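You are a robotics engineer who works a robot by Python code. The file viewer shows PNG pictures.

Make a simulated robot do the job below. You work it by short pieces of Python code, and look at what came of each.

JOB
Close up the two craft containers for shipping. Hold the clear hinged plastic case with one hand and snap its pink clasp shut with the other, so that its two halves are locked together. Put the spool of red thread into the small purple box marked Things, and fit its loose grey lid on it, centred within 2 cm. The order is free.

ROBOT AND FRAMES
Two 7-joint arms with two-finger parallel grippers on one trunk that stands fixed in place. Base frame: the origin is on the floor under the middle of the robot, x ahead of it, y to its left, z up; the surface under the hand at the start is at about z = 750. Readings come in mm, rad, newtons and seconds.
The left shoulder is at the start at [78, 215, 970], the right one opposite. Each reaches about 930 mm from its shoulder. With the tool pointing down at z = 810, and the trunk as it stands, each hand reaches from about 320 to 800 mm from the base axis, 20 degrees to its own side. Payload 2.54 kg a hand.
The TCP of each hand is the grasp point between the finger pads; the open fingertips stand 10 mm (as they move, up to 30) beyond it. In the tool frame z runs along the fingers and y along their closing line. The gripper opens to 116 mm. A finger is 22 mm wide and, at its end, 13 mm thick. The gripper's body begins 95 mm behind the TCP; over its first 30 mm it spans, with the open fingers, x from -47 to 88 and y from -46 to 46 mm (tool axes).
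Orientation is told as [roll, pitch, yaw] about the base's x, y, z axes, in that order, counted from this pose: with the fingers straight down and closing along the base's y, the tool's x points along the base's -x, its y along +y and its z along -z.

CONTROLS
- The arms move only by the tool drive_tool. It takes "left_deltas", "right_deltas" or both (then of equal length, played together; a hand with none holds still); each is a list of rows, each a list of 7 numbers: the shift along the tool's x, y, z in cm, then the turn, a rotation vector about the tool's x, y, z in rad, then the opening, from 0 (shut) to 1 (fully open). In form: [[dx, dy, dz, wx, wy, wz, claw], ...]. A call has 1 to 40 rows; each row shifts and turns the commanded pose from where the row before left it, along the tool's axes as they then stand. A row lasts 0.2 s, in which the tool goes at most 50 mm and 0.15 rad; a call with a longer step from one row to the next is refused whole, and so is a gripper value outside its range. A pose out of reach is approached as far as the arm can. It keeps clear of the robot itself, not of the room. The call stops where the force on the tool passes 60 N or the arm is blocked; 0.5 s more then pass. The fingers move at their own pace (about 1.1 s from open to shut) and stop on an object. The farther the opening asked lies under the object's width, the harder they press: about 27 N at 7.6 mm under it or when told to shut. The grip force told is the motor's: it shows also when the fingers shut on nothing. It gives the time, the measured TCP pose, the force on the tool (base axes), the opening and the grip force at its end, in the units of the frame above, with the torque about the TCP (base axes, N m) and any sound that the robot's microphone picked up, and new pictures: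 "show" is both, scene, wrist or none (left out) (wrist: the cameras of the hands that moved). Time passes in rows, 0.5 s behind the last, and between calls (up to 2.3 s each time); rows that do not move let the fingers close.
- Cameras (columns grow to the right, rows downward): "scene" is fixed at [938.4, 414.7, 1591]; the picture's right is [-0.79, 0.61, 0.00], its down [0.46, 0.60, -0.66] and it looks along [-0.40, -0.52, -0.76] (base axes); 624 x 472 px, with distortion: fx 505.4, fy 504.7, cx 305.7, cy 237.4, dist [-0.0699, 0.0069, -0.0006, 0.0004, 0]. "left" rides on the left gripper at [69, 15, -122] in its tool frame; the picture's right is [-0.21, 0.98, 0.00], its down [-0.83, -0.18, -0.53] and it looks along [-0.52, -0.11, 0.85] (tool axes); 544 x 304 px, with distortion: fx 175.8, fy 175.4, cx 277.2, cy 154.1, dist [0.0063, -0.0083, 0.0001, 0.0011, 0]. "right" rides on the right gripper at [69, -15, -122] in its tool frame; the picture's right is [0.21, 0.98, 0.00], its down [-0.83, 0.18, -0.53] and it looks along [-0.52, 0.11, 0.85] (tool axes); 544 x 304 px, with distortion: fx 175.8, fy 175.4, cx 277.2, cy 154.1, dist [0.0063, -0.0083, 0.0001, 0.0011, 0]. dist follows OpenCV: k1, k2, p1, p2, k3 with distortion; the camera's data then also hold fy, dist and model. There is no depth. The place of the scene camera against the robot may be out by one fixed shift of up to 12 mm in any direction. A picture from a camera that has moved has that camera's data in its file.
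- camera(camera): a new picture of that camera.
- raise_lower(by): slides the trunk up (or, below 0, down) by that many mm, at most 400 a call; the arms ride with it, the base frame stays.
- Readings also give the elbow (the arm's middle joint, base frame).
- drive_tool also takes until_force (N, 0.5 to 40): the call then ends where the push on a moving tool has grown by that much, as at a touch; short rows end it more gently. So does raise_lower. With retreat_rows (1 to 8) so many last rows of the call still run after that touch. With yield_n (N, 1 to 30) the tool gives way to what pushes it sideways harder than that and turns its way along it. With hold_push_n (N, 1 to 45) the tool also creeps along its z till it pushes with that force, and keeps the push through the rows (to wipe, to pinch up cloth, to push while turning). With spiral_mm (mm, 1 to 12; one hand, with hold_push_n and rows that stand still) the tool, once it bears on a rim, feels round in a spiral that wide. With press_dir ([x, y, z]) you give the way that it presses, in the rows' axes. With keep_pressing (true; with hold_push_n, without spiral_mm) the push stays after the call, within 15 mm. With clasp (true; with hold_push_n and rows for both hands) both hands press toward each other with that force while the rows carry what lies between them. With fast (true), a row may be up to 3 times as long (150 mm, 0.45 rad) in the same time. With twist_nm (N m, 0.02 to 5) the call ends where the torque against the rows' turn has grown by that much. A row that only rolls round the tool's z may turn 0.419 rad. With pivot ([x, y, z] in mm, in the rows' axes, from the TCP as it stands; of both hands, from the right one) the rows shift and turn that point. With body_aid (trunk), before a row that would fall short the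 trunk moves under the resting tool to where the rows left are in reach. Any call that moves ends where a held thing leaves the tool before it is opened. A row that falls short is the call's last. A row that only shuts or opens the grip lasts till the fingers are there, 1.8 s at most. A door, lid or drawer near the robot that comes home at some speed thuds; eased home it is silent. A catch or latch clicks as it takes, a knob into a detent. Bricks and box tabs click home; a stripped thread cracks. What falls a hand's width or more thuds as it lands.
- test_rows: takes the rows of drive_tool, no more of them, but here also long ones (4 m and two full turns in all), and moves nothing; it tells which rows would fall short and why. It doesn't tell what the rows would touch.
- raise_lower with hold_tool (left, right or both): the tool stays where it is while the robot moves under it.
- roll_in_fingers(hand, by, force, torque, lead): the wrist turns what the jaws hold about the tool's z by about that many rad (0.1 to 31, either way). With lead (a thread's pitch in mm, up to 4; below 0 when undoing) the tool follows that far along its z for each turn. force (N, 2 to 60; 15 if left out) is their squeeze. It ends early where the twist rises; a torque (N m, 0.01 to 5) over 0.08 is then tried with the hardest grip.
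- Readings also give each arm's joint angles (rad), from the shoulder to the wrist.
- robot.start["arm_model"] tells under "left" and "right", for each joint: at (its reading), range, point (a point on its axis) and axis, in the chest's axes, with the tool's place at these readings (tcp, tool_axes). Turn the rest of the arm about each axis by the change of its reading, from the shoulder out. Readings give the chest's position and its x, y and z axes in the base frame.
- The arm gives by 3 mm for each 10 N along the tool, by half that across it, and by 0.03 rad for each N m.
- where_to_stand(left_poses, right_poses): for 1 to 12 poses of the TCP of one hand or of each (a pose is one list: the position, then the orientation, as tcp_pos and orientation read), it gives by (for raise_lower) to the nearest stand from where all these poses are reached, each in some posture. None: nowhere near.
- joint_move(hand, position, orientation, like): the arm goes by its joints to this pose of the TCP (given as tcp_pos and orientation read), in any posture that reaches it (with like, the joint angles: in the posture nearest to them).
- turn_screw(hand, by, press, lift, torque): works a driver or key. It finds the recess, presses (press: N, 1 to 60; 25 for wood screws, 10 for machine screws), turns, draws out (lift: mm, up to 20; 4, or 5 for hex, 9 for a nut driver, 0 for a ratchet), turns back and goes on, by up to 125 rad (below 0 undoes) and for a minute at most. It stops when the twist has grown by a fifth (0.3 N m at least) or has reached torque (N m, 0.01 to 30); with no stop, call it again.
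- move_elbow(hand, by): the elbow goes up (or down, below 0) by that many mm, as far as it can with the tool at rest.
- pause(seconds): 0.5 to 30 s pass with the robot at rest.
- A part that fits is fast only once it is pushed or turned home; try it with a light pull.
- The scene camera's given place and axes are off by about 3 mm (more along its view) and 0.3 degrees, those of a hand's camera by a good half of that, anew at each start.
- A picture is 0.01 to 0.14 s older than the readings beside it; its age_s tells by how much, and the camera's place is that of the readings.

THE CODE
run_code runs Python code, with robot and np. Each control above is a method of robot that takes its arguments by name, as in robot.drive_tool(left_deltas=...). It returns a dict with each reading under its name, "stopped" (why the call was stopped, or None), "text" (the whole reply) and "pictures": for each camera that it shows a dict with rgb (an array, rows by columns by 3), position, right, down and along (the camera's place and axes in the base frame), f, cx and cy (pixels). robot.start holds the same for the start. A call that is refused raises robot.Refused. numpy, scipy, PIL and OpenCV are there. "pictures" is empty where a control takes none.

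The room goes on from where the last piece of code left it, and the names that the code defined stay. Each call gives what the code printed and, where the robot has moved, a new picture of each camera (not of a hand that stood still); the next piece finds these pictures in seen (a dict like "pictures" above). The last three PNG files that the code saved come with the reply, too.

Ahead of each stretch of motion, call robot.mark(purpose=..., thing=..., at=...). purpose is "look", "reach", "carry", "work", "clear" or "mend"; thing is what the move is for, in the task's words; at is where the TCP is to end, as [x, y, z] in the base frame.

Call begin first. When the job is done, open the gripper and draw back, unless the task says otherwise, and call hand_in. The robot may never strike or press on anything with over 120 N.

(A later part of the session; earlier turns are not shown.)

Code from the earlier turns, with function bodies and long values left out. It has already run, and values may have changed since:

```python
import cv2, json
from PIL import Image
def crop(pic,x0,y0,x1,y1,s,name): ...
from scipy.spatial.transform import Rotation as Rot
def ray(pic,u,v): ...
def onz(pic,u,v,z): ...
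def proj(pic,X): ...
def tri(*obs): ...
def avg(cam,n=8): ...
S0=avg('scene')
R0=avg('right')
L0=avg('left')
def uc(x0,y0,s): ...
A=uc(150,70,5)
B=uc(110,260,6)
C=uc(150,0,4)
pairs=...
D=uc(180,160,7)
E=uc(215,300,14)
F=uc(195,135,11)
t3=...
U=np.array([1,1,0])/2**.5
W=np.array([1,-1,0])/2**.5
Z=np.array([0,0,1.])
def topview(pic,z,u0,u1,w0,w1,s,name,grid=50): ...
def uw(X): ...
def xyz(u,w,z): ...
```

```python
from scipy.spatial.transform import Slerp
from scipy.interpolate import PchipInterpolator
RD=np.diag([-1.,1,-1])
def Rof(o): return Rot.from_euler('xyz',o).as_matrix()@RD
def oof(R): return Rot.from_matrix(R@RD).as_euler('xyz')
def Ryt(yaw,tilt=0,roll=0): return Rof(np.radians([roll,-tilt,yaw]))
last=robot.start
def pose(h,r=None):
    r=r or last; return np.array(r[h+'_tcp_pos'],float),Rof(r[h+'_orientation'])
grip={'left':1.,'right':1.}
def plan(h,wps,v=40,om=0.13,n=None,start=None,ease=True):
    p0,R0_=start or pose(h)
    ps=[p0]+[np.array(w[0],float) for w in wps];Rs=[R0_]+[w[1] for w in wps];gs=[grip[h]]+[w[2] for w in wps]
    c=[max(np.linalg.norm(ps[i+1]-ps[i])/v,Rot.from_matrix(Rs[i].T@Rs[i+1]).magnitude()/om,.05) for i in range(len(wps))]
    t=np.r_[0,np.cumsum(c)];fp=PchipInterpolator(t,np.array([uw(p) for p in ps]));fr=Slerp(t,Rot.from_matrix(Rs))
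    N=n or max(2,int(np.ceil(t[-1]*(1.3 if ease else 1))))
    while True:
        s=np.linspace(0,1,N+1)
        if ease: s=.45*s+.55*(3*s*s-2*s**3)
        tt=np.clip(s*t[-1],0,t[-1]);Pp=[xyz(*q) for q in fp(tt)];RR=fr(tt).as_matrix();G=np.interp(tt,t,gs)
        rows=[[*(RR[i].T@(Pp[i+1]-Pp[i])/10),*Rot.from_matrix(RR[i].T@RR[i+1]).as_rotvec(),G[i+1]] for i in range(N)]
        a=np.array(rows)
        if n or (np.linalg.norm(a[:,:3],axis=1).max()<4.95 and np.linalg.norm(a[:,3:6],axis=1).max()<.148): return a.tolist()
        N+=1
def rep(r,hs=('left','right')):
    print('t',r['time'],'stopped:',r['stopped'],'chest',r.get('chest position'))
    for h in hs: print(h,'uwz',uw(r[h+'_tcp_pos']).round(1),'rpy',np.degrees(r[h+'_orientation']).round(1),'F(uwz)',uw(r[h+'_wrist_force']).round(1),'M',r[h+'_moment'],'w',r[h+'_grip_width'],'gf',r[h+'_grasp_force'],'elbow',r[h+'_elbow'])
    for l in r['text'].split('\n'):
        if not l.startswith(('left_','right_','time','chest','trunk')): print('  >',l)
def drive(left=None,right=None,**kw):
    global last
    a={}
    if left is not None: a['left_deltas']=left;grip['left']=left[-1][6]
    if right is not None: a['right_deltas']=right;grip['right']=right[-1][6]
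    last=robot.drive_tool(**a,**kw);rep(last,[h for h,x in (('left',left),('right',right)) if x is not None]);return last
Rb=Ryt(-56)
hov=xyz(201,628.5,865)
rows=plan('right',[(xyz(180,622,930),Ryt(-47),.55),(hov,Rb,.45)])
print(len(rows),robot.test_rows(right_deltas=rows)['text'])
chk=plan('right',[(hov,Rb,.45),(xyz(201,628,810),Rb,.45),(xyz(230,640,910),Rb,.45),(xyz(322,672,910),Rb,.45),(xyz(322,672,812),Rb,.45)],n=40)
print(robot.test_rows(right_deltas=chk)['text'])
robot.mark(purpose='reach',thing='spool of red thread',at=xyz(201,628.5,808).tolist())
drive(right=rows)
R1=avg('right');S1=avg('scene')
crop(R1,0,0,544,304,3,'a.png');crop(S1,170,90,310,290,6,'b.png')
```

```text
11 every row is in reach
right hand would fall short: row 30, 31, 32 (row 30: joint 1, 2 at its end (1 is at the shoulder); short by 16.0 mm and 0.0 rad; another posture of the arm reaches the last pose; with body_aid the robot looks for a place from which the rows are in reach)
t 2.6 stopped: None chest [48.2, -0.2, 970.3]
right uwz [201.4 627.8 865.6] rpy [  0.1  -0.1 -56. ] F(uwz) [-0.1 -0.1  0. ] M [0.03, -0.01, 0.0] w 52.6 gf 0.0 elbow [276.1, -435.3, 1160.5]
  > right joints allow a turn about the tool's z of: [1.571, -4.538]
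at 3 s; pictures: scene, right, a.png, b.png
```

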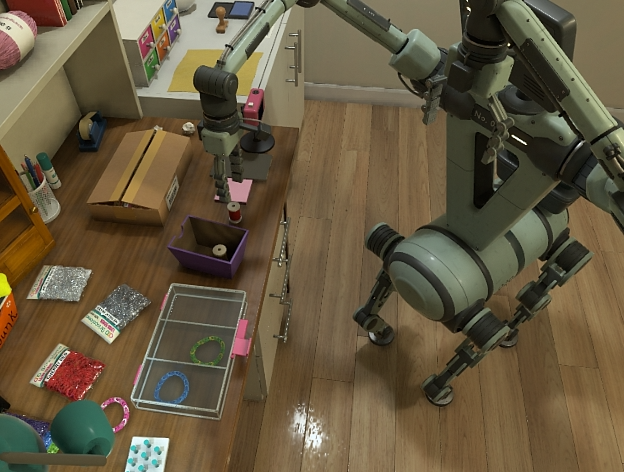

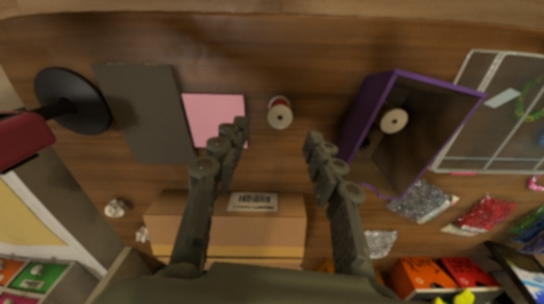

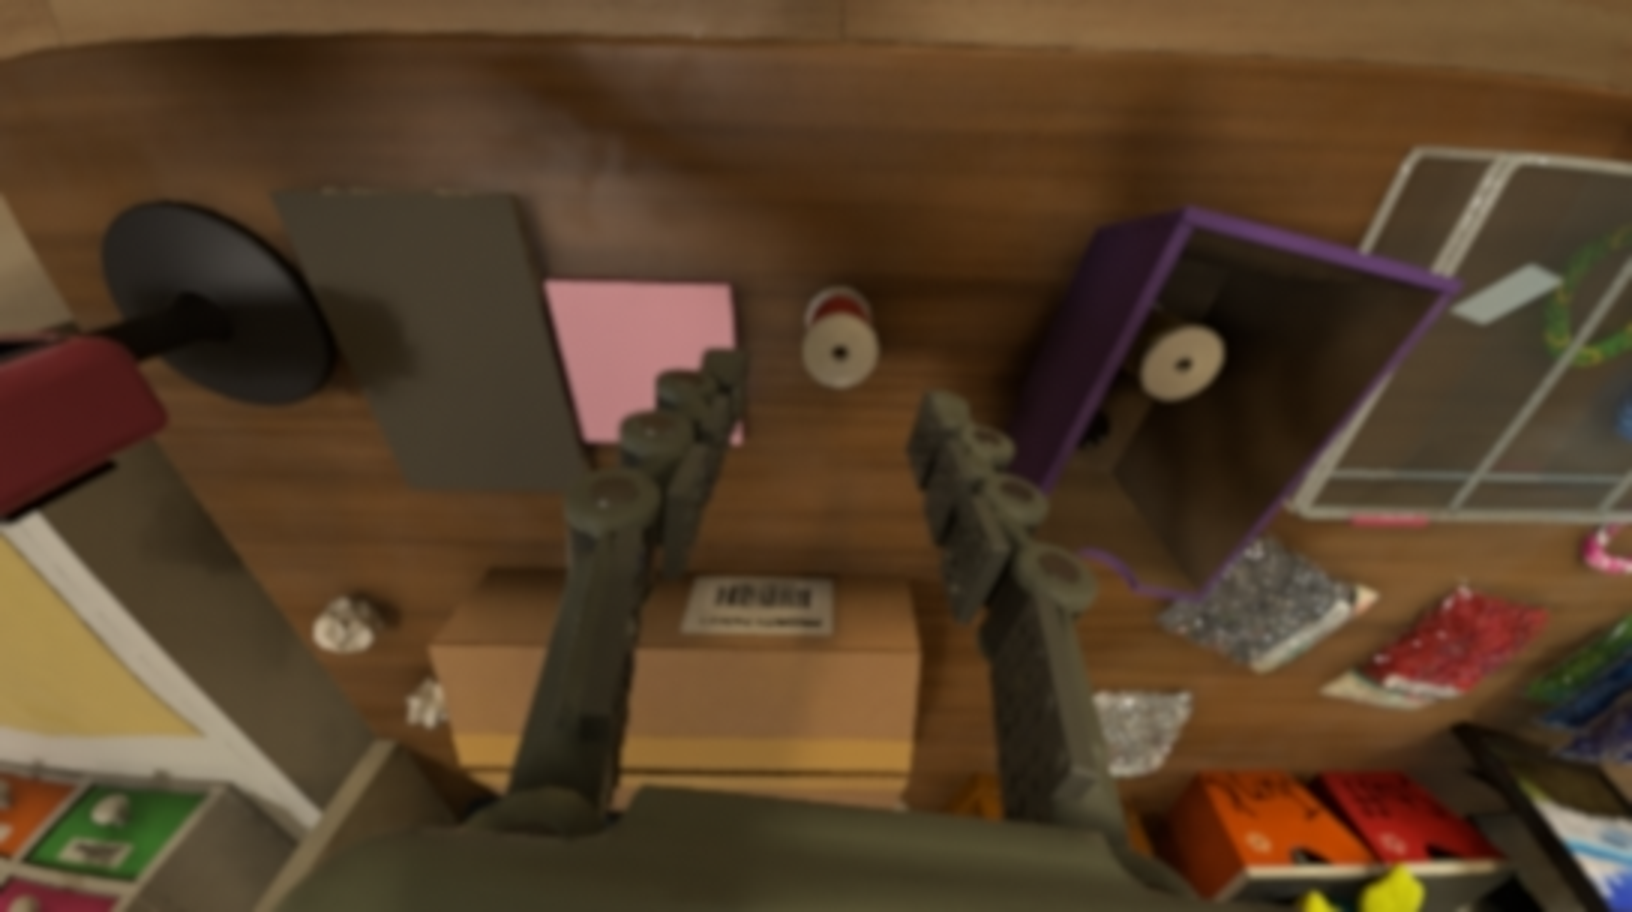

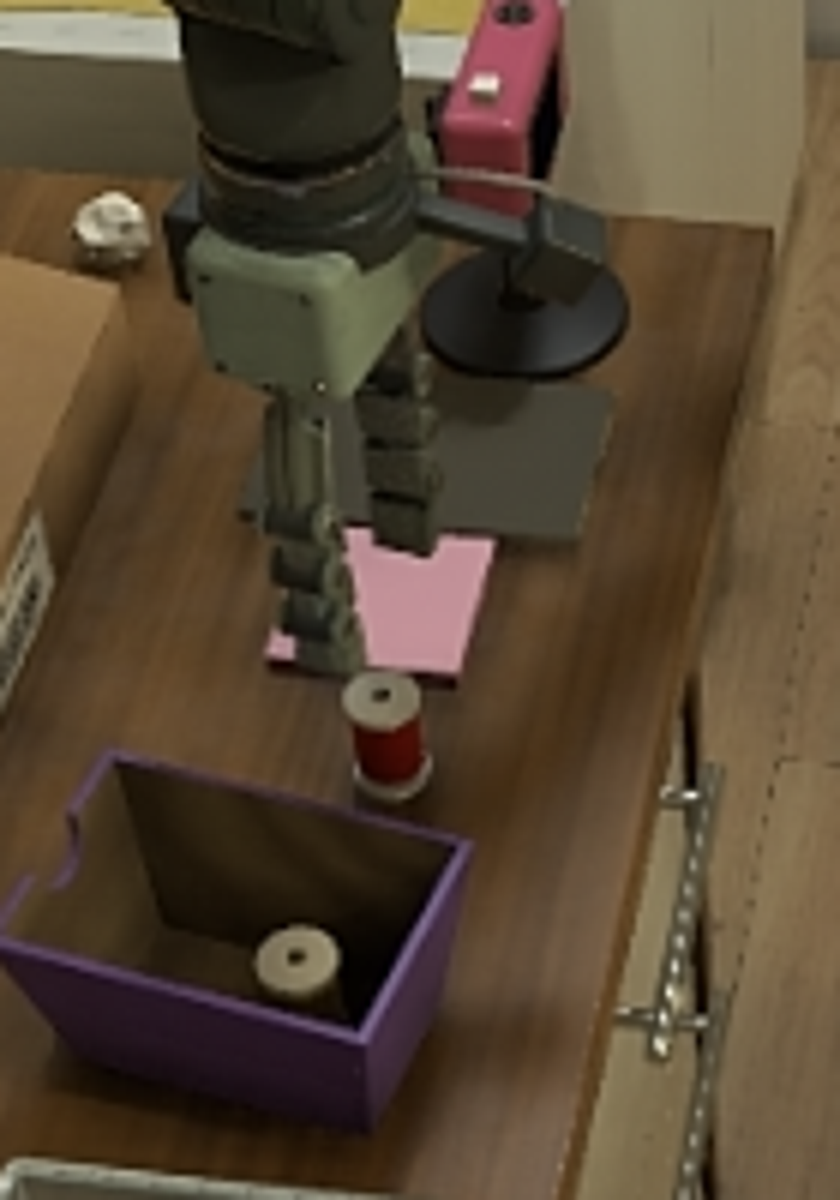

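```python
r1=last
def cropg(pic,x0,y0,x1,y1,s,name,g=.6,sharp=0):
    a=pic['rgb'].astype(np.float32)
    if sharp: a=np.clip(a+sharp*(a-cv2.GaussianBlur(a,(0,0),1.3)),0,255)
    a=(255*(a/255)**g).astype(np.uint8)
    Image.fromarray(a[y0:y1,x0:x1]).resize(((x1-x0)*s,(y1-y0)*s),Image.BICUBIC).save(name)
cropg(R1,320,50,500,220,6,'a.png',.5,1)
cropg(R1,20,40,260,180,6,'b.png',.6,1)
cropg(R1,180,85,380,220,7,'c.png',.6,1)
```

```text
at 3 s; pictures: a.png, b.png, c.png
```

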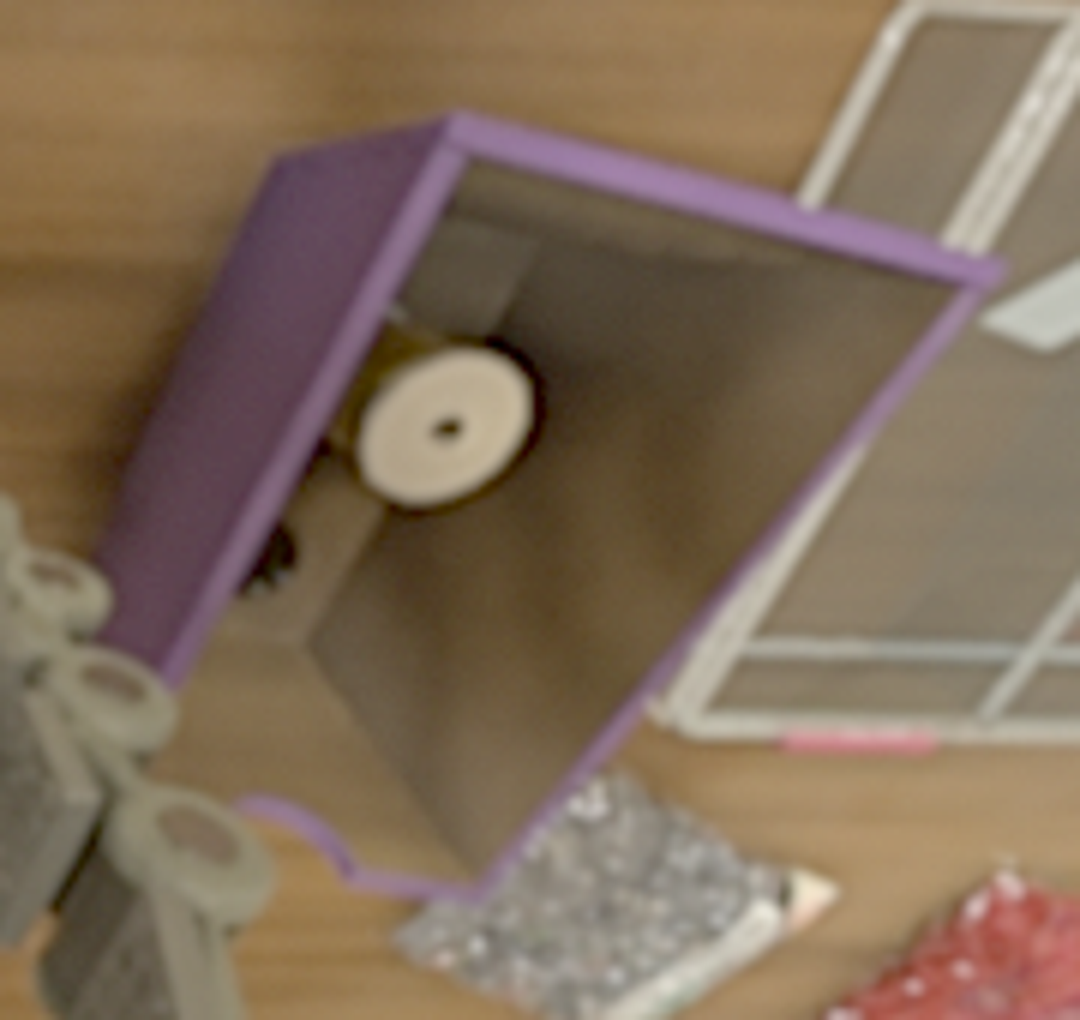

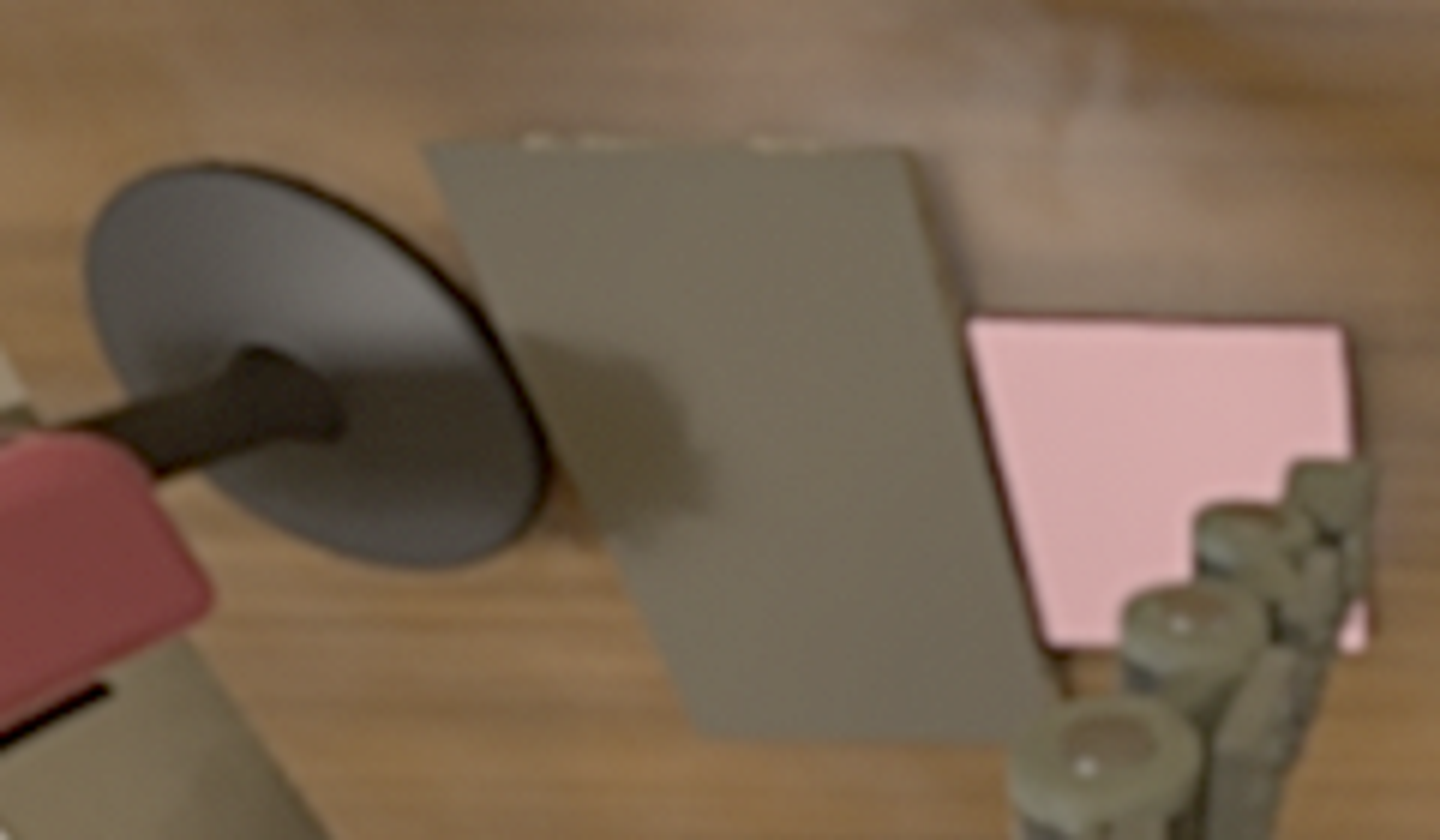

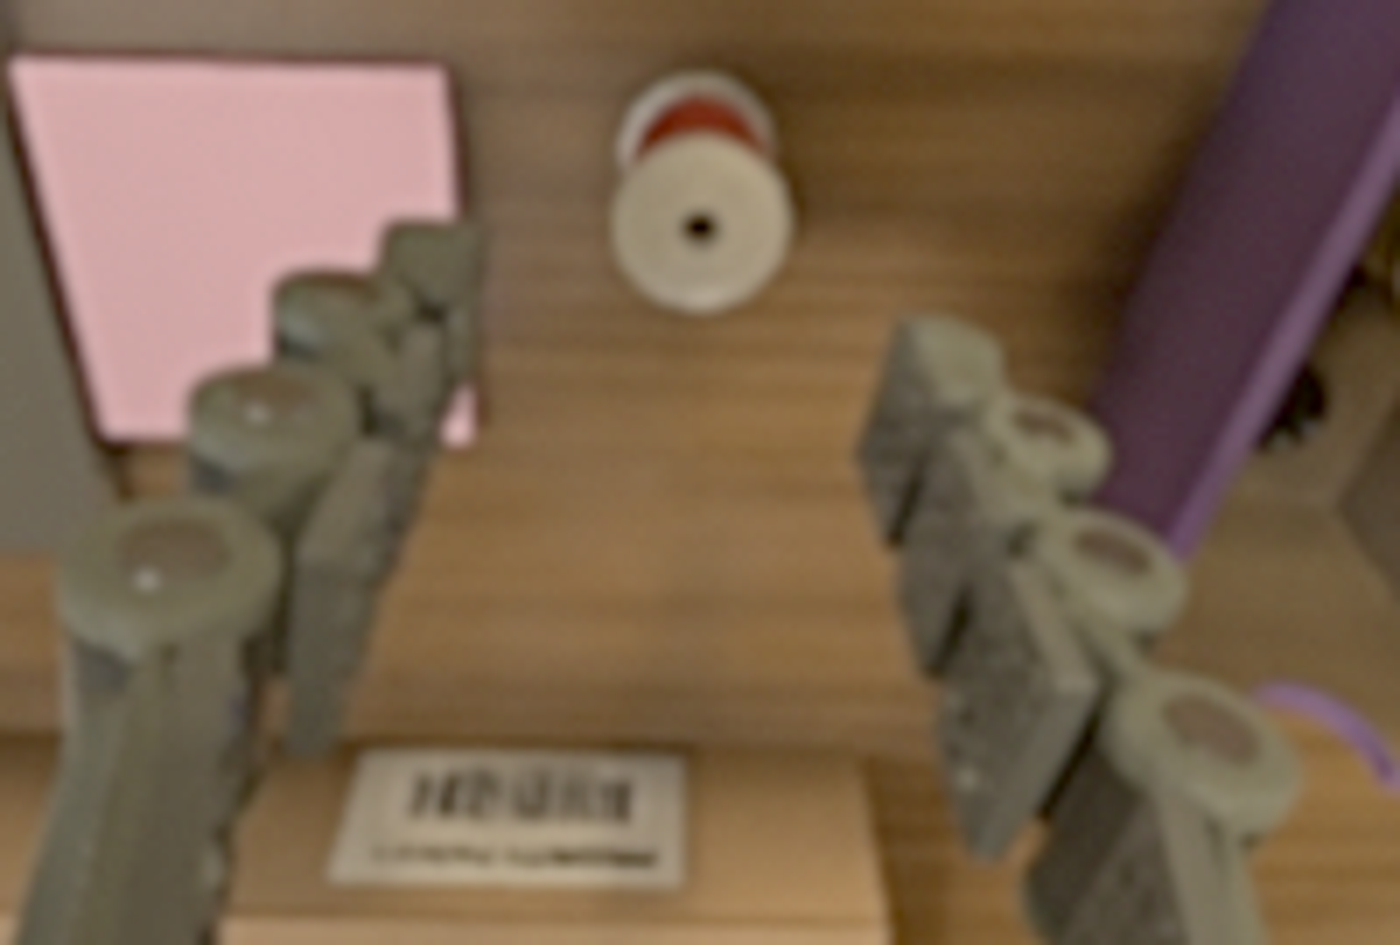

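```python
G=uc(320,50,6);H=uc(20,40,6);I=uc(180,85,7);J=uc(170,90,6)
o1={'lid2':H(424,147),'lid3':H(903,150),'pink2':H(968,319),'pink3':H(1341,326),'pink1':H(1047,646),'pink4':H(1368,652),'spool':I(700,227),'spool2':G(446,428),
'box2':G(456,112),'box3':G(1010,265),'box4':G(488,898),'case1':G(672,730)}
for k,x in o1.items():
    a,c=pairs[k]
    X1,e1=tri((R1,*x),(R0,*c));X2,e2=tri((R1,*x),(S0,*a));X3,e3=tri((R1,*x),(R0,*c),(S0,*a))
    print(k,uw(X1).round(1),e1,uw(X2).round(1),e2,uw(X3).round(1),e3)
print('lid1',uw(tri((R1,*H(702,738)),(S0,*F(262,172)))[0]))
for z in (755,765,775): print('black',z,uw(onz(R1,*G(298,555),z)),uw(onz(R1,*G(255,595),z)),uw(onz(R1,*G(325,450),z)))
print('floor corners',uw(onz(R1,*G(305,650),753)),uw(onz(R1,*G(545,238),753)))
disc=np.array([uw(onz(R1,*H(*p),756)) for p in [(86,260),(130,182),(210,163),(330,200),(430,270),(545,440),(520,525),(430,570),(300,535),(130,390)]])
Am=np.c_[2*disc[:,:2],np.ones(len(disc))];s=np.linalg.lstsq(Am,(disc[:,:2]**2).sum(1),rcond=None)[0];print('disc',s[:2],np.sqrt(s[2]+s[0]**2+s[1]**2))
def intool(pic,r,h,u,v,ax,val):
    p,R=pose(h,r);o,d=ray(pic,u,v);o=R.T@(o-p);d=R.T@d;return o+d*(val-o[ax])/d[ax]
for n,q in {'tipL in':(478,225),'tipL out':(388,225),'k1':(272,305),'k2':(188,410),'k3':(58,570),'tipR in':(898,322),'tipR out':(985,335),'k1r':(1110,455),'k2r':(1186,585),'k3r':(1300,770)}.items():
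    print(n,intool(R1,r1,'right',*I(*q),0,11).round(1))
for n,q in {'tip in':(222,472),'tip in R':(795,592)}.items(): print('open',n,intool(R0,robot.start,'right',*C(*q),0,11).round(1))
p,R=pose('right',r1)
print('tip tri',R.T@(tri((R1,*I(478,225)),(S1,*J(430,557)))[0]-p))
topview(R1,762,-120,200,540,760,4,'a.png',20)
```

```text
lid2 [-14.9 580.4 765.8] [0.2, 0.2] [ -4.7 578.5 777. ] [0.6, 0.6] [-14.7 580.2 767.7] [1.2, 0.2, 1.1]
lid3 [ 73.6 581.6 759.8] [1.6, 1.6] [ 80.7 578.5 772.8] [0.1, 0.1] [ 73.4 581.  763.8] [2.5, 1.9, 1.7]
pink2 [ 80.3 611.  764.6] [0.4, 0.4] [ 81.8 610.5 767.4] [0.7, 0.7] [ 80.3 611.1 765.6] [0.8, 0.2, 0.7]
pink3 [156.3 611.7 762.1] [0.9, 0.9] [157.3 610.8 767.5] [1.3, 1.3] [155.8 611.6 765.1] [1.8, 0.7, 1.2]
pink1 [ 79.5 688.2 765.8] [0.7, 0.7] [ 77.9 689.3 763.4] [0.3, 0.3] [ 79.5 688.6 765.2] [0.8, 0.6, 0.3]
pink4 [157.5 687.7 765.8] [0.4, 0.4] [157.6 686.5 767.6] [0.3, 0.3] [157.2 687.1 767. ] [0.6, 0.5, 0.3]
spool [202.2 628.5 794. ] [0.6, 0.6] [202.  627.3 797.3] [0.6, 0.6] [201.4 628.  796.3] [1.0, 0.7, 0.5]
spool2 [338.2 631.7 789.6] [0.5, 0.5] [330.3 627.7 800.3] [0.5, 0.5] [330.  628.5 799.7] [1.3, 1.2, 0.2]
box2 [291.2 572.  834. ] [1.2, 1.2] [295.  571.9 827.9] [0.5, 0.5] [295.3 572.5 828.4] [1.3, 1.4, 0.2]
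box3 [388.5 590.6 823.1] [1.7, 1.7] [384.1 588.9 828.8] [0.1, 0.1] [383.2 589.7 827.7] [1.6, 1.8, 0.3]
box4 [366.3 728.9 820.2] [0.7, 0.7] [359.2 722.1 828.4] [0.9, 0.9] [358.6 723.3 827.6] [1.9, 1.7, 0.5]
case1 [413.8 701.4 793.1] [1.1, 1.1] [418.8 703.9 790. ] [0.4, 0.4] [418.3 703.8 789.1] [1.2, 1.3, 0.1]
lid1 [-20.613 720.697 762.419]
black 755 [338.076 678.424 755.   ] [330.662 690.206 755.   ] [335.911 650.424 755.   ]
black 765 [332.053 673.17  765.   ] [324.958 684.445 765.   ] [329.981 646.373 765.   ]
black 775 [326.03  667.915 775.   ] [319.254 678.684 775.   ] [324.052 642.323 775.   ]
floor corners [349.806 707.926 753.   ] [368.511 602.105 753.   ]
disc [-73.956 629.439] 45.83800444909499
tipL in [ 11.  -30.7  25.2]
tipL out [ 11.  -40.7  19.4]
k1 [ 11.  -46.9  -7.2]
k2 [ 11.  -47.6 -29.7]
k3 [ 11.  -48.6 -53.2]
tipR in [11.  23.5 21.7]
tipR out [11.  35.5 23.4]
k1r [11.  44.3 -3.9]
k2r [ 11.   44.5 -28. ]
k3r [ 11.   45.3 -52. ]
open tip in [ 11.  -59.5   6.7]
open tip in R [11.  57.8  4. ]
tip tri [ 11.291 -30.437  22.948]
at 3 s; pictures: a.png
```

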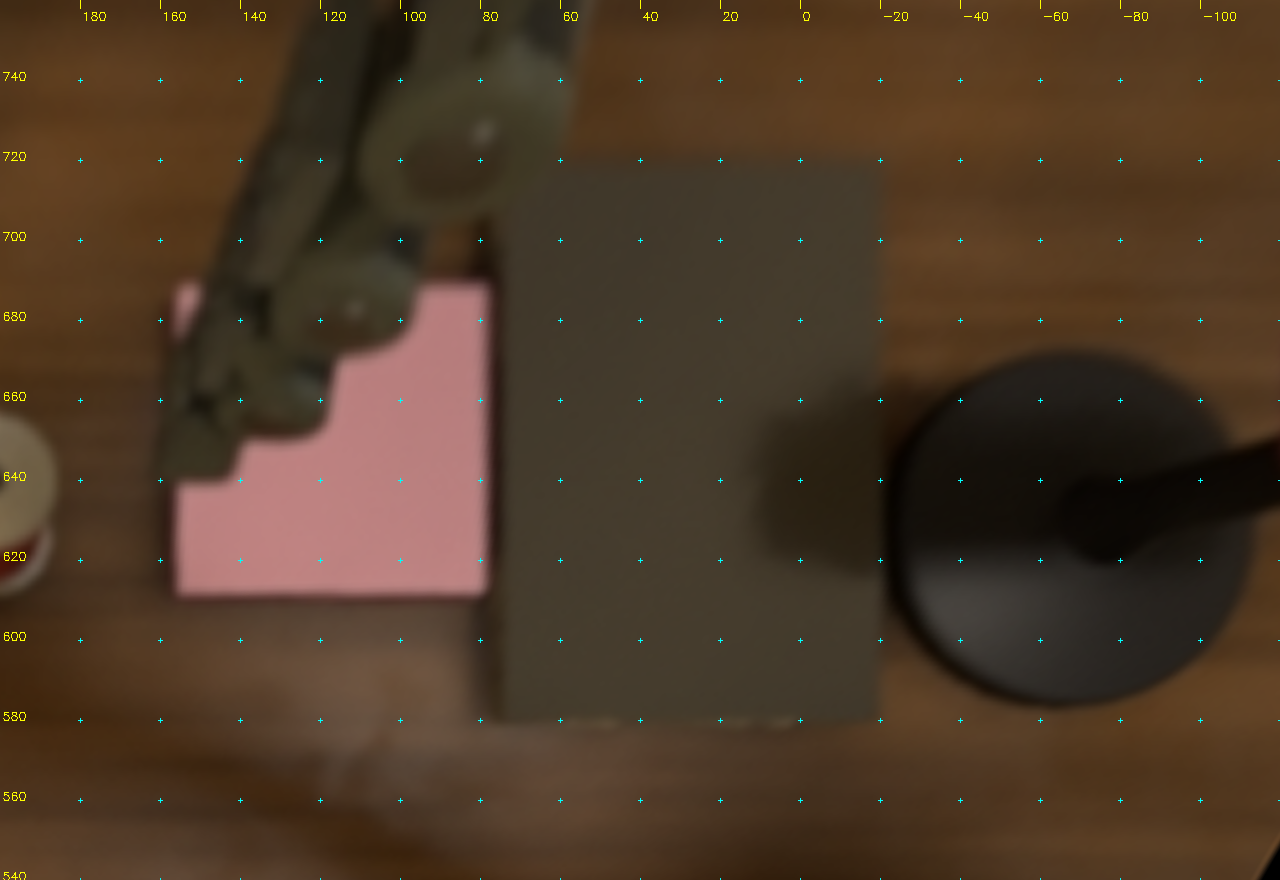

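```python
print(last['right_joint angles'])
def test(h,wps,**k):
    rows=plan(h,wps,**k);t=robot.test_rows(**{h+'_deltas':rows});print(len(rows),t['text']);return t
t=test('right',[(xyz(202,628,809),Rb,.45),(xyz(215,632,895),Rb,.45),(xyz(322,672,900),Rb,.45)])
print(t.keys())
for tl in (5,10,20):
    test('right',[(xyz(202,628,809),Rb,.45),(xyz(215,632,895),Rb,.45),(xyz(322,672,900),Ryt(-56,tl),.45),(xyz(322,672,812),Rb,.45)])
print('case')
for yaw,tl in ((-45,0),(-20,20),(0,30),(20,30),(0,45)):
    test('right',[(xyz(330,600,900),Rb,.45),(xyz(460,610,815),Ryt(yaw,tl),.45)])
print(robot.where_to_stand(right_poses=[[*xyz(322,672,900),*oof(Rb)],[*xyz(322,672,812),*oof(Rb)]])['text'])
```

```text
[-0.759, 2.431, 0.677, 1.503, 2.183, -1.367, 1.431]
9 right hand would fall short: row 8, 9 (row 8: joint 1, 2 at its end (1 is at the shoulder); short by 10.0 mm and 0.0 rad; another posture of the arm reaches the last pose; with body_aid the robot looks for a place from which the rows are in reach)
dict_keys(['stopped', 'text', 'right hand would fall short', 'pictures'])
13 right hand would fall short: row 8, 9 (row 8: joint 1, 2 at its end (1 is at the shoulder); short by 10.0 mm and 0.0 rad; another posture of the arm reaches the last pose; with body_aid the robot looks for a place from which the rows are in reach)
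13 right hand would fall short: row 8, 9, 13 (row 8: joint 1, 2 at its end (1 is at the shoulder); short by 8.0 mm and 0.0 rad; another posture of the arm reaches the last pose; with body_aid the robot looks for a place from which the rows are in reach)
13 right hand would fall short: row 8, 9, 12 (row 8: joint 1, 2 at its end (1 is at the shoulder); short by 17.0 mm and 0.035 rad; another posture of the arm reaches the last pose; with body_aid the robot looks for a place from which the rows are in reach)
case
10 right hand would fall short: row 5, 6, 7, 8, 9, 10 (row 5: joint 1, 2 at its end (1 is at the shoulder); short by 33.0 mm and 0.017 rad; another posture of the arm reaches the last pose; with body_aid the robot looks for a place from which the rows are in reach)
12 right hand would fall short: row 5, 6, 7, 8, 9, 10, 11 (row 5: joint 1, 2 at its end (1 is at the shoulder); short by 28.0 mm and 0.017 rad; another posture of the arm reaches the last pose; with body_aid the robot looks for a place from which the rows are in reach)
16 right hand would fall short: row 5, 6, 7, 8, 9, 10, 11 (row 5: joint 1, 2 at its end (1 is at the shoulder); short by 19.0 mm and 0.0 rad; another posture of the arm reaches the last pose; with body_aid the robot looks for a place from which the rows are in reach)
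19 right hand would fall short: row 5, 6, 7, 8, 9, 10, 12 (row 5: joint 1, 2 at its end (1 is at the shoulder); short by 16.0 mm and 0.0 rad; another posture of the arm reaches the last pose; with body_aid the robot looks for a place from which the rows are in reach)
17 right hand would fall short: row 5, 6, 7, 8, 9, 10 (row 5: joint 1, 2 at its end (1 is at the shoulder); short by 19.0 mm and 0.0 rad; another posture of the arm reaches the last pose; with body_aid the robot looks for a place from which the rows are in reach)
by: 0.0
at 3 s; pictures: scene
```

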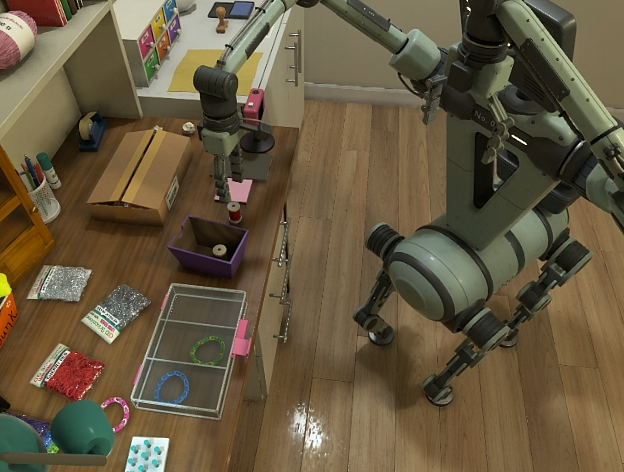

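```python
from scipy.optimize import least_squares, minimize
AM=robot.start['arm_model']
def fk(h,q,cz=970.3,full=False):
    m=AM[h];R=np.eye(3);t=np.zeros(3);pts=[]
    for i in range(7):
        a=np.array(m['axis'][i]);a=a/np.linalg.norm(a);p=np.array(m['point'][i]);pts.append(R@p+t)
        Ri=cv2.Rodrigues(a*(q[i]-m['at'][i]))[0];t=t+R@(p-Ri@p);R=R@Ri
    c=np.array([48.3,0,cz]);out=(R@m['tcp']+t+c,R@np.array(m['tool_axes']).T)
    return out+(np.array(pts)+c,) if full else out
print(fk('right',last['right_joint angles']),pose('right'))
def ikm(h,p,R,q0,cz=970.3):
    rg=np.array(AM[h]['range'])
    def eq(x):
        a,b=fk(h,x[:7],cz);return np.r_[(a-p)/300,Rot.from_matrix(b.T@R).as_rotvec()]
    s=minimize(lambda x:-x[7]+.002*((x[:7]-q0)**2).sum(),np.r_[q0,0],constraints=[{'type':'eq','fun':eq},{'type':'ineq','fun':lambda x:np.r_[x[:7]-rg[:,0]-x[7],rg[:,1]-x[:7]-x[7]]}],method='SLSQP')
    return s.x[:7].round(2),round(s.x[7],3),round(np.abs(eq(s.x)).max()*300,1)
q0=np.array(last['right_joint angles'])
T={'over box':(xyz(322,672,900),Rb),'over box t10':(xyz(322,672,900),Ryt(-56,10)),'in box':(xyz(322,672,812),Rb),
'lid pick near':(xyz(28,585,778),Ryt(-45,15)),'lid put near':(xyz(338,585,850),Ryt(-56,15)),'lid over near':(xyz(338,585,880),Ryt(-56,15)),'lid over near0':(xyz(338,585,880),Ryt(-56,0)),
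'lid pick far':(xyz(28,705,778),Ryt(-45,0)),'lid over far':(xyz(316,703,880),Ryt(-56,0)),
'case0/30':(xyz(455,600,812),Ryt(0,30)),'case0/45':(xyz(455,600,812),Ryt(0,45)),'case20/35':(xyz(455,600,812),Ryt(20,35)),'case45/30':(xyz(455,600,812),Ryt(45,30))}
for k,(p,R) in T.items():
    for cz in (970,1010,1050): print(k,cz,*ikm('right',p,R,q0,cz))
```

```text
(array([ 586.628, -301.991,  865.541]), array([[-0.56 ,  0.829,  0.001],
       [ 0.829,  0.56 , -0.002],
       [-0.002, -0.   , -1.   ]])) (array([ 586.3, -301.5,  865.6]), array([[-0.56 ,  0.829,  0.002],
       [ 0.829,  0.56 ,  0.   ],
       [-0.001,  0.002, -1.   ]]))
over box 970 [-1.27  2.68  1.46  0.84  1.76 -1.77  1.36] -0.116 0.0
over box 1010 [-1.25  2.66  1.28  0.91  1.88 -1.64  1.37] -0.095 0.0
over box 1050 [-1.24  2.66  1.14  0.96  1.97 -1.52  1.38] -0.091 0.0
over box t10 970 [-1.24  2.65  1.42  1.01  1.64 -1.72  1.47] -0.085 0.0
over box t10 1010 [-1.22  2.64  1.27  1.07  1.72 -1.6   1.5 ] -0.071 0.0
over box t10 1050 [-1.22  2.64  1.15  1.11  1.78 -1.48  1.52] -0.071 0.0
in box 970 [-1.24  2.66  1.11  0.96  1.98 -1.5   1.37] -0.092 0.0
in box 1010 [-1.26  2.67  1.    0.99  2.04 -1.39  1.37] -0.104 0.0
in box 1050 [-1.28  2.69  0.9   1.    2.1  -1.29  1.36] -0.126 0.0
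lid pick near 970 [-0.25  1.84  0.23  2.22  1.5  -1.38  1.53] 0.291 0.0
lid pick near 1010 [-0.36  1.83  0.23  2.23  1.4  -1.3   1.57] 0.285 0.0
lid pick near 1050 [-0.63  1.76  0.41  2.22  1.28 -1.29  1.6 ] 0.295 0.0
lid put near 970 [-1.23  2.64  1.34  1.38  1.62 -1.63  1.81] -0.077 0.0
lid put near 1010 [-1.23  2.65  1.24  1.41  1.64 -1.53  1.84] -0.081 0.0
lid put near 1050 [-1.25  2.66  1.14  1.42  1.65 -1.43  1.87] -0.095 0.0
lid over near 970 [-1.23  2.65  1.43  1.34  1.6  -1.72  1.79] -0.082 0.0
lid over near 1010 [-1.23  2.64  1.31  1.39  1.63 -1.61  1.82] -0.077 0.0
lid over near 1050 [-1.24  2.65  1.21  1.41  1.64 -1.5   1.85] -0.084 0.0
lid over near0 970 [-1.22  2.63  1.38  1.19  1.86 -1.67  1.64] -0.067 0.0
lid over near0 1010 [-1.21  2.63  1.26  1.24  1.91 -1.55  1.65] -0.06 0.0
lid over near0 1050 [-1.22  2.63  1.15  1.27  1.94 -1.44  1.65] -0.066 0.0
lid pick far 970 [-0.63  2.04  0.4   1.58  1.96 -1.31  0.98] 0.525 0.0
lid pick far 1010 [-0.67  2.08  0.31  1.59  1.99 -1.17  0.96] 0.481 0.0
lid pick far 1050 [-0.74  2.15  0.22  1.58  2.06 -1.02  0.94] 0.417 0.0
lid over far 970 [-1.29  2.71  1.41  0.71  1.77 -1.73  1.25] -0.142 0.0
lid over far 1010 [-1.28  2.69  1.21  0.78  1.92 -1.6   1.26] -0.124 0.0
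lid over far 1050 [-1.28  2.69  1.06  0.83  2.02 -1.49  1.26] -0.124 0.0
case0/30 970 [-1.29  2.71  1.26  1.35  1.43 -1.12  0.98] -0.14 0.0
case0/30 1010 [-1.31  2.72  1.16  1.36  1.42 -1.03  1.03] -0.156 0.0
case0/30 1050 [-1.33  2.75  1.08  1.36  1.4  -0.94  1.08] -0.18 0.0
case0/45 970 [-1.24  2.65  1.12  1.58  1.07 -0.96  1.34] -0.084 0.0
case0/45 1010 [-1.26  2.68  1.04  1.58  1.01 -0.9   1.43] -0.111 0.0
case0/45 1050 [-1.3   2.71  0.97  1.56  0.94 -0.84  1.53] -0.145 0.0
case20/35 970 [-1.21  2.62  1.1   1.44  1.58 -0.82  0.62] -0.054 0.0
case20/35 1010 [-1.23  2.64  1.02  1.44  1.55 -0.72  0.67] -0.077 0.0
case20/35 1050 [-1.26  2.67  0.94  1.43  1.51 -0.63  0.73] -0.107 0.0
case45/30 970 [-1.23  2.64  1.09  1.23  2.07 -0.88 -0.21] -0.078 0.0
case45/30 1010 [-1.25  2.66  1.    1.24  2.11 -0.78 -0.23] -0.097 0.0
case45/30 1050 [-1.28  2.69  0.92  1.23  2.16 -0.68 -0.26] -0.125 0.0
at 3 s; pictures: none, as the robot has not moved
```

```python
def ik(h,p,R,q0,cz=970.3,fix=None):
    rg=np.array(AM[h]['range']);q0=np.clip(q0,rg[:,0]+1e-3,rg[:,1]-1e-3)
    def f(x):
        a,b=fk(h,x,cz);return np.r_[(a-p)/300,Rot.from_matrix(b.T@R).as_rotvec(),.003*(x-q0),[x[fix[0]]-fix[1]] if fix else []]
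    s=least_squares(f,q0,bounds=(rg[:,0],rg[:,1]));return s.x,np.abs(s.fun[:6]).max()*300
qn=np.array([1.9,.45,-1.5,.9,1.8,-1.7,1.36])
for k,(p,R) in T.items(): print(k,*ikm('right',p,R,qn))
qa,e=ik('right',xyz(202,628,900),Rb,q0);print(qa,e)
for q3 in (-2.0,-1.6,-1.2,-.9,-.6):
    qb,e=ik('right',xyz(322,672,905),Rb,qn,fix=(2,q3));print(qb,e)
    print(np.array([np.r_[uw(fk('right',qa+(qb-qa)*s)[0]),np.degrees(np.arccos(-fk('right',qa+(qb-qa)*s)[1][2,2].clip(-1,1)))] for s in np.linspace(0,1,9)]).round().T)
```

```text
over box [ 2.05  0.4  -2.16  0.84  2.15 -1.6   1.29] 0.404 0.0
over box t10 [ 2.08  0.43 -2.11  1.01  1.94 -1.55  1.43] 0.457 0.0
in box [ 1.91  0.48 -2.05  0.96  1.99 -1.49  1.37] 0.517 0.0
lid pick near [ 1.8   1.49 -1.69  2.22  1.39 -1.63  1.5 ] 0.291 0.0
lid put near [ 2.06  0.45 -2.05  1.38  1.79 -1.49  1.79] 0.519 0.0
lid over near [ 2.12  0.43 -2.07  1.35  1.85 -1.51  1.76] 0.495 0.0
lid over near0 [ 2.09  0.45 -2.08  1.19  2.1  -1.52  1.58] 0.486 0.0
lid pick far [ 2.09  1.28 -2.1   1.58  1.71 -1.54  1.04] 0.464 0.0
lid over far [ 1.99  0.38 -2.16  0.71  2.14 -1.6   1.2 ] 0.404 0.0
case0/30 [ 1.77  0.45 -1.75  1.35  1.34 -1.2   0.97] 0.811 0.0
case0/45 [ 1.68  0.55 -1.7   1.58  0.93 -1.14  1.21] 0.869 0.0
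case20/35 [ 1.66  0.58 -1.62  1.44  1.33 -1.06  0.58] 0.948 0.0
case45/30 [ 1.69  0.55 -1.64  1.23  1.73 -1.08 -0.13] 0.929 0.0
[-0.722  2.447  0.697  1.457  2.215 -1.438  1.412] 0.0002789213203533151
[ 2.002  0.425 -2.     0.827  2.018 -1.666  1.316] 0.0007248717127184879
[[ 202.   41.  -87. -121.  -55.   65.  187.  275.  322.]
 [ 628.  727.  758.  754.  736.  710.  682.  667.  672.]
 [ 900.  944.  904.  810.  724.  690.  713.  784.  905.]
 [   0.    8.   16.   27.   37.   42.   37.   23.    0.]]
[ 1.848  0.457 -1.6    0.827  1.692 -1.807  1.358] 0.0006840208180962414
[[ 202.   47.  -85. -134.  -87.   23.  149.  254.  322.]
 [ 628.  728.  764.  766.  755.  737.  713.  690.  672.]
 [ 900.  951.  923.  838.  752.  709.  725.  793.  905.]
 [   0.    7.   13.   21.   30.   35.   32.   20.    0.]]
[ 1.692  0.433 -1.2    0.827  1.359 -1.954  1.351] 0.0015667418814589388
[[ 202.   51.  -83. -144. -113.  -12.  116.  235.  322.]
 [ 628.  729.  769.  775.  769.  757.  737.  708.  672.]
 [ 900.  956.  937.  859.  772.  721.  730.  795.  905.]
 [   0.    8.   12.   17.   24.   29.   27.   18.    0.]]
[ 1.588  0.384 -0.92   0.812  1.105 -2.007  1.299] 10.908551239750556
[[ 202.   53.  -84. -153. -131.  -34.   99.  228.  329.]
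 [ 628.  732.  776.  786.  784.  775.  757.  726.  680.]
 [ 900.  960.  946.  870.  780.  723.  726.  789.  900.]
 [   0.    9.   12.   16.   21.   25.   25.   17.    2.]]
[ 1.691  0.145 -0.603  0.332  0.644 -2.007  1.031] 28.96727904916702
[[ 202.   40. -126. -213. -182.  -58.  103.  245.  341.]
 [ 628.  758.  815.  830.  830.  820.  796.  754.  694.]
 [ 900.  984.  971.  872.  753.  682.  690.  773.  908.]
 [   0.   13.   19.   21.   23.   27.   27.   18.    3.]]
at 3 s; pictures: none, as the robot has not moved
```

```python
rg=np.array(AM['right']['range'])
def jpath(h,qs,n=10):
    out=[]
    for a,b in zip(qs[:-1],qs[1:]):
        out+=[fk(h,a+(b-a)*s,full=True) for s in np.linspace(0,1,n,endpoint=False)]
    return out+[fk(h,qs[-1],full=True)]
def showpath(h,qs,n=6):
    print(np.array([np.r_[uw(p),np.degrees(np.arccos(-R[2,2].clip(-1,1))),uw(J[5]),J[3]] for p,R,J in jpath(h,qs,n)]).round().T)
def cost(qm,qa,qb):
    Pth=jpath('right',[qa,qm,qb],8);ps=np.array([p for p,R,J in Pth])
    L=np.linalg.norm(np.diff(ps,axis=0),axis=1).sum()
    O=sum(np.linalg.norm(cv2.Rodrigues(a[1].T@b[1])[0]) for a,b in zip(Pth[:-1],Pth[1:]))
    pen=(np.clip(897-ps[:,2],0,None)**2).sum()*.3+(np.clip(110-ps@U,0,None)**2).sum()*.1
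    return L+110*O+pen
qa,e=ik('right',xyz(202,628,900),Rb,q0)
best=None
for q3 in (-2.1,-1.6):
    qb,e=ik('right',xyz(322,668,915),Rb,qn,fix=(2,q3))
    s=minimize(cost,np.array([.6,1.57,-.6,2.2,1.4,-1.3,1.5]),args=(qa,qb),bounds=[(a+.1,b-.1) for a,b in rg],method='L-BFGS-B')
    print(q3,s.fun,s.x);showpath('right',[qa,s.x,qb])
    if best is None or s.fun<best[0]: best=(s.fun,s.x,qb)
```

```text
-2.1 1228.1668836401263 [ 1.18   1.87  -0.279  2.413  2.332 -0.878  1.928]
[[ 202.  162.  127.  107.  103.  110.  120.  142.  196.  262.  312.  330.  322.]
 [ 628.  627.  607.  574.  527.  466.  392.  474.  535.  567.  587.  619.  668.]
 [ 900.  966. 1012. 1042. 1063. 1080. 1093. 1097. 1054.  986.  919.  884.  915.]
 [   0.   11.   22.   34.   45.   56.   66.   68.   63.   54.   39.   21.    0.]
 [ 202.  124.   49.  -14.  -58.  -83.  -94.  -74.   -6.   91.  190.  269.  322.]
 [ 628.  602.  567.  526.  482.  437.  388.  499.  592.  649.  673.  677.  668.]
 [1135. 1197. 1230. 1238. 1229. 1211. 1188. 1186. 1159. 1125. 1101. 1104. 1150.]
 [ 273.  194.  117.   53.    9.   -9.   -5.   75.  160.  242.  309.  354.  374.]
 [-429. -457. -482. -504. -523. -539. -551. -565. -556. -525. -475. -411. -337.]
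 [1168. 1196. 1194. 1167. 1122. 1072. 1025.  988.  975.  985. 1017. 1062. 1114.]]
-1.6 985.233017646128 [ 0.906  1.827 -0.197  2.374  2.156 -0.937  1.862]
[[ 202.  159.  125.  106.  105.  117.  135.  145.  180.  233.  283.  314.  322.]
 [ 628.  632.  621.  595.  558.  507.  442.  528.  593.  628.  643.  653.  668.]
 [ 900.  949.  982. 1001. 1013. 1024. 1036. 1040. 1004.  954.  909.  889.  915.]
 [   0.    9.   18.   28.   37.   47.   57.   58.   55.   46.   34.   18.    0.]
 [ 202.  130.   62.    7.  -31.  -52.  -60.  -54.  -11.   67.  161.  251.  322.]
 [ 628.  609.  582.  549.  512.  471.  426.  524.  610.  667.  692.  690.  668.]
 [1135. 1181. 1205. 1209. 1200. 1184. 1166. 1163. 1140. 1116. 1104. 1113. 1150.]
 [ 273.  203.  136.   80.   41.   22.   24.   86.  161.  238.  307.  359.  388.]
 [-429. -458. -485. -508. -527. -543. -555. -565. -555. -527. -481. -421. -350.]
 [1168. 1189. 1187. 1163. 1125. 1081. 1038.  987.  957.  953.  973. 1012. 1063.]]
at 3 s; pictures: none, as the robot has not moved
```

```python
def cost2(x,qa,qb):
    Pth=jpath('right',[qa,x[:7],x[7:],qb],6);ps=np.array([p for p,R,J in Pth])
    L=np.sqrt((np.diff(ps,axis=0)**2).sum(1)+25).sum()
    O=sum(np.sqrt(1e-3+(cv2.Rodrigues(a[1].T@b[1])[0]**2).sum()) for a,b in zip(Pth[:-1],Pth[1:]))
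    pen=(np.clip(897-ps[:,2],0,None)**2).sum()*.3+(np.clip(110-ps@U,0,None)**2).sum()*.1
    return L+150*O+pen
sols=[]
for q3 in (-2.1,-1.7):
    qb,e=ik('right',xyz(322,668,910),Rb,qn,fix=(2,q3))
    s=minimize(cost2,np.array([-.7,1.57,.7,2.2,1.4,-1.3,1.5,1.9,1.57,-1.8,2.2,1.4,-1.3,1.5]),args=(qa,qb),bounds=[(a+.15,b-.15) for a,b in rg]*2,method='L-BFGS-B',options={'maxiter':120})
    print(q3,s.fun,s.x);showpath('right',[qa,s.x[:7],s.x[7:],qb],4);sols.append((s.x,qb))
    print([np.degrees(oof(fk('right',q)[1])) for q in (s.x[:7],s.x[7:])])
```

```text
-2.1 608.1465456301689 [-0.531  1.588  0.896  2.012  1.821 -1.211  1.473  2.186  1.519 -1.807  1.991  1.813 -1.248  1.494]
[[ 202.  171.  148.  131.  118.  113.  117.  123.  123.  163.  209.  262.  322.]
 [ 628.  633.  631.  624.  614.  617.  616.  614.  616.  653.  677.  683.  668.]
 [ 900.  897.  897.  901.  912.  910.  909.  911.  916.  903.  896.  899.  910.]
 [   0.    8.   18.   28.   39.   39.   40.   39.   38.   26.   15.    7.    0.]
 [ 202.  137.   77.   22.  -28.  -33.  -31.  -22.  -18.   61.  146.  235.  322.]
 [ 628.  632.  625.  609.  585.  588.  590.  589.  587.  643.  677.  687.  668.]
 [1135. 1129. 1121. 1109. 1094. 1092. 1090. 1094. 1102. 1115. 1123. 1132. 1145.]
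 [ 273.  231.  186.  141.  100.   97.  101.  109.  112.  191.  266.  329.  374.]
 [-429. -483. -525. -552. -565. -565. -565. -564. -564. -540. -492. -423. -338.]
 [1168. 1137. 1095. 1043.  983.  977.  973.  977.  988. 1037. 1076. 1101. 1112.]]
[array([ 39.321,   0.504, -56.711]), array([ 37.565,   0.167, -56.87 ])]
-1.7 602.6762260886566 [-0.51   1.583  0.868  2.013  1.829 -1.193  1.468  1.828  1.499 -1.457  1.991  1.789 -1.249  1.516]
[[ 202.  171.  148.  132.  121.  116.  120.  129.  132.  179.  229.  277.  322.]
 [ 628.  634.  632.  624.  613.  617.  616.  613.  614.  656.  679.  683.  668.]
 [ 900.  897.  896.  900.  911.  908.  905.  906.  910.  902.  897.  899.  910.]
 [   0.    8.   18.   29.   40.   40.   40.   39.   37.   28.   19.    9.    0.]
 [ 202.  136.   75.   20.  -28.  -33.  -29.  -18.   -8.   69.  154.  240.  322.]
 [ 628.  633.  626.  610.  586.  589.  591.  589.  586.  641.  674.  683.  668.]
 [1135. 1129. 1120. 1107. 1090. 1087. 1085. 1088. 1097. 1109. 1120. 1131. 1145.]
 [ 273.  230.  184.  140.   99.   97.  103.  114.  121.  206.  282.  343.  385.]
 [-429. -483. -525. -553. -565. -565. -565. -564. -563. -539. -494. -430. -351.]
 [1168. 1138. 1095. 1042.  981.  974.  969.  972.  984. 1007. 1031. 1053. 1071.]]
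[array([ 40.148,   1.049, -56.5  ]), array([ 37.329,   0.457, -56.76 ])]
at 3 s; pictures: none, as the robot has not moved
```

```python
for z in (850,880,900,920): print('counter',z,uw(onz(S0,246,103,z)).round(),uw(onz(S0,285,0,z)).round(),uw(onz(R0,146,2,z)).round(),uw(onz(R0,30,128,z)).round(),uw(onz(L0,41,134,z)).round())
def still(g,n): return [[0,0,0,0,0,0,g] for i in range(n)]
rows=plan('right',[(xyz(202.5,628.5,808),Rb,.40)],v=20)+still(0.15,2)
drive(right=rows)
R2=avg('right',4);S2=avg('scene',4);r2=last
cropg(R2,180,85,380,220,6,'a.png',.7,1);crop(S2,170,130,310,290,6,'b.png')
```

```text
counter 850 [-111.  660.  850.] [-723.  655.  850.] [-166.  669.  850.] [-177. 1051.  850.] [-129.  571.  850.]
counter 880 [-68. 648. 880.] [-655.  644.  880.] [-152.  657.  880.] [-162. 1005.  880.] [-98. 534. 880.]
counter 900 [-39. 640. 900.] [-609.  636.  900.] [-144.  649.  900.] [-153.  974.  900.] [-78. 509. 900.]
counter 920 [-10. 633. 920.] [-564.  629.  920.] [-135.  641.  920.] [-143.  943.  920.] [-57. 485. 920.]
t 4.9 stopped: None chest [48.3, -0.1, 970.3]
right uwz [201.5 628.5 807.5] rpy [  0.1  -0.1 -56. ] F(uwz) [0.1 0.5 0.6] M [-0.01, 0.01, 0.0] w 27.7 gf 22.8 elbow [286.7, -436.4, 1140.2]
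  > right joints allow a turn about the tool's z of: [1.571, -4.538]
at 5 s; pictures: scene, right, a.png, b.png
```

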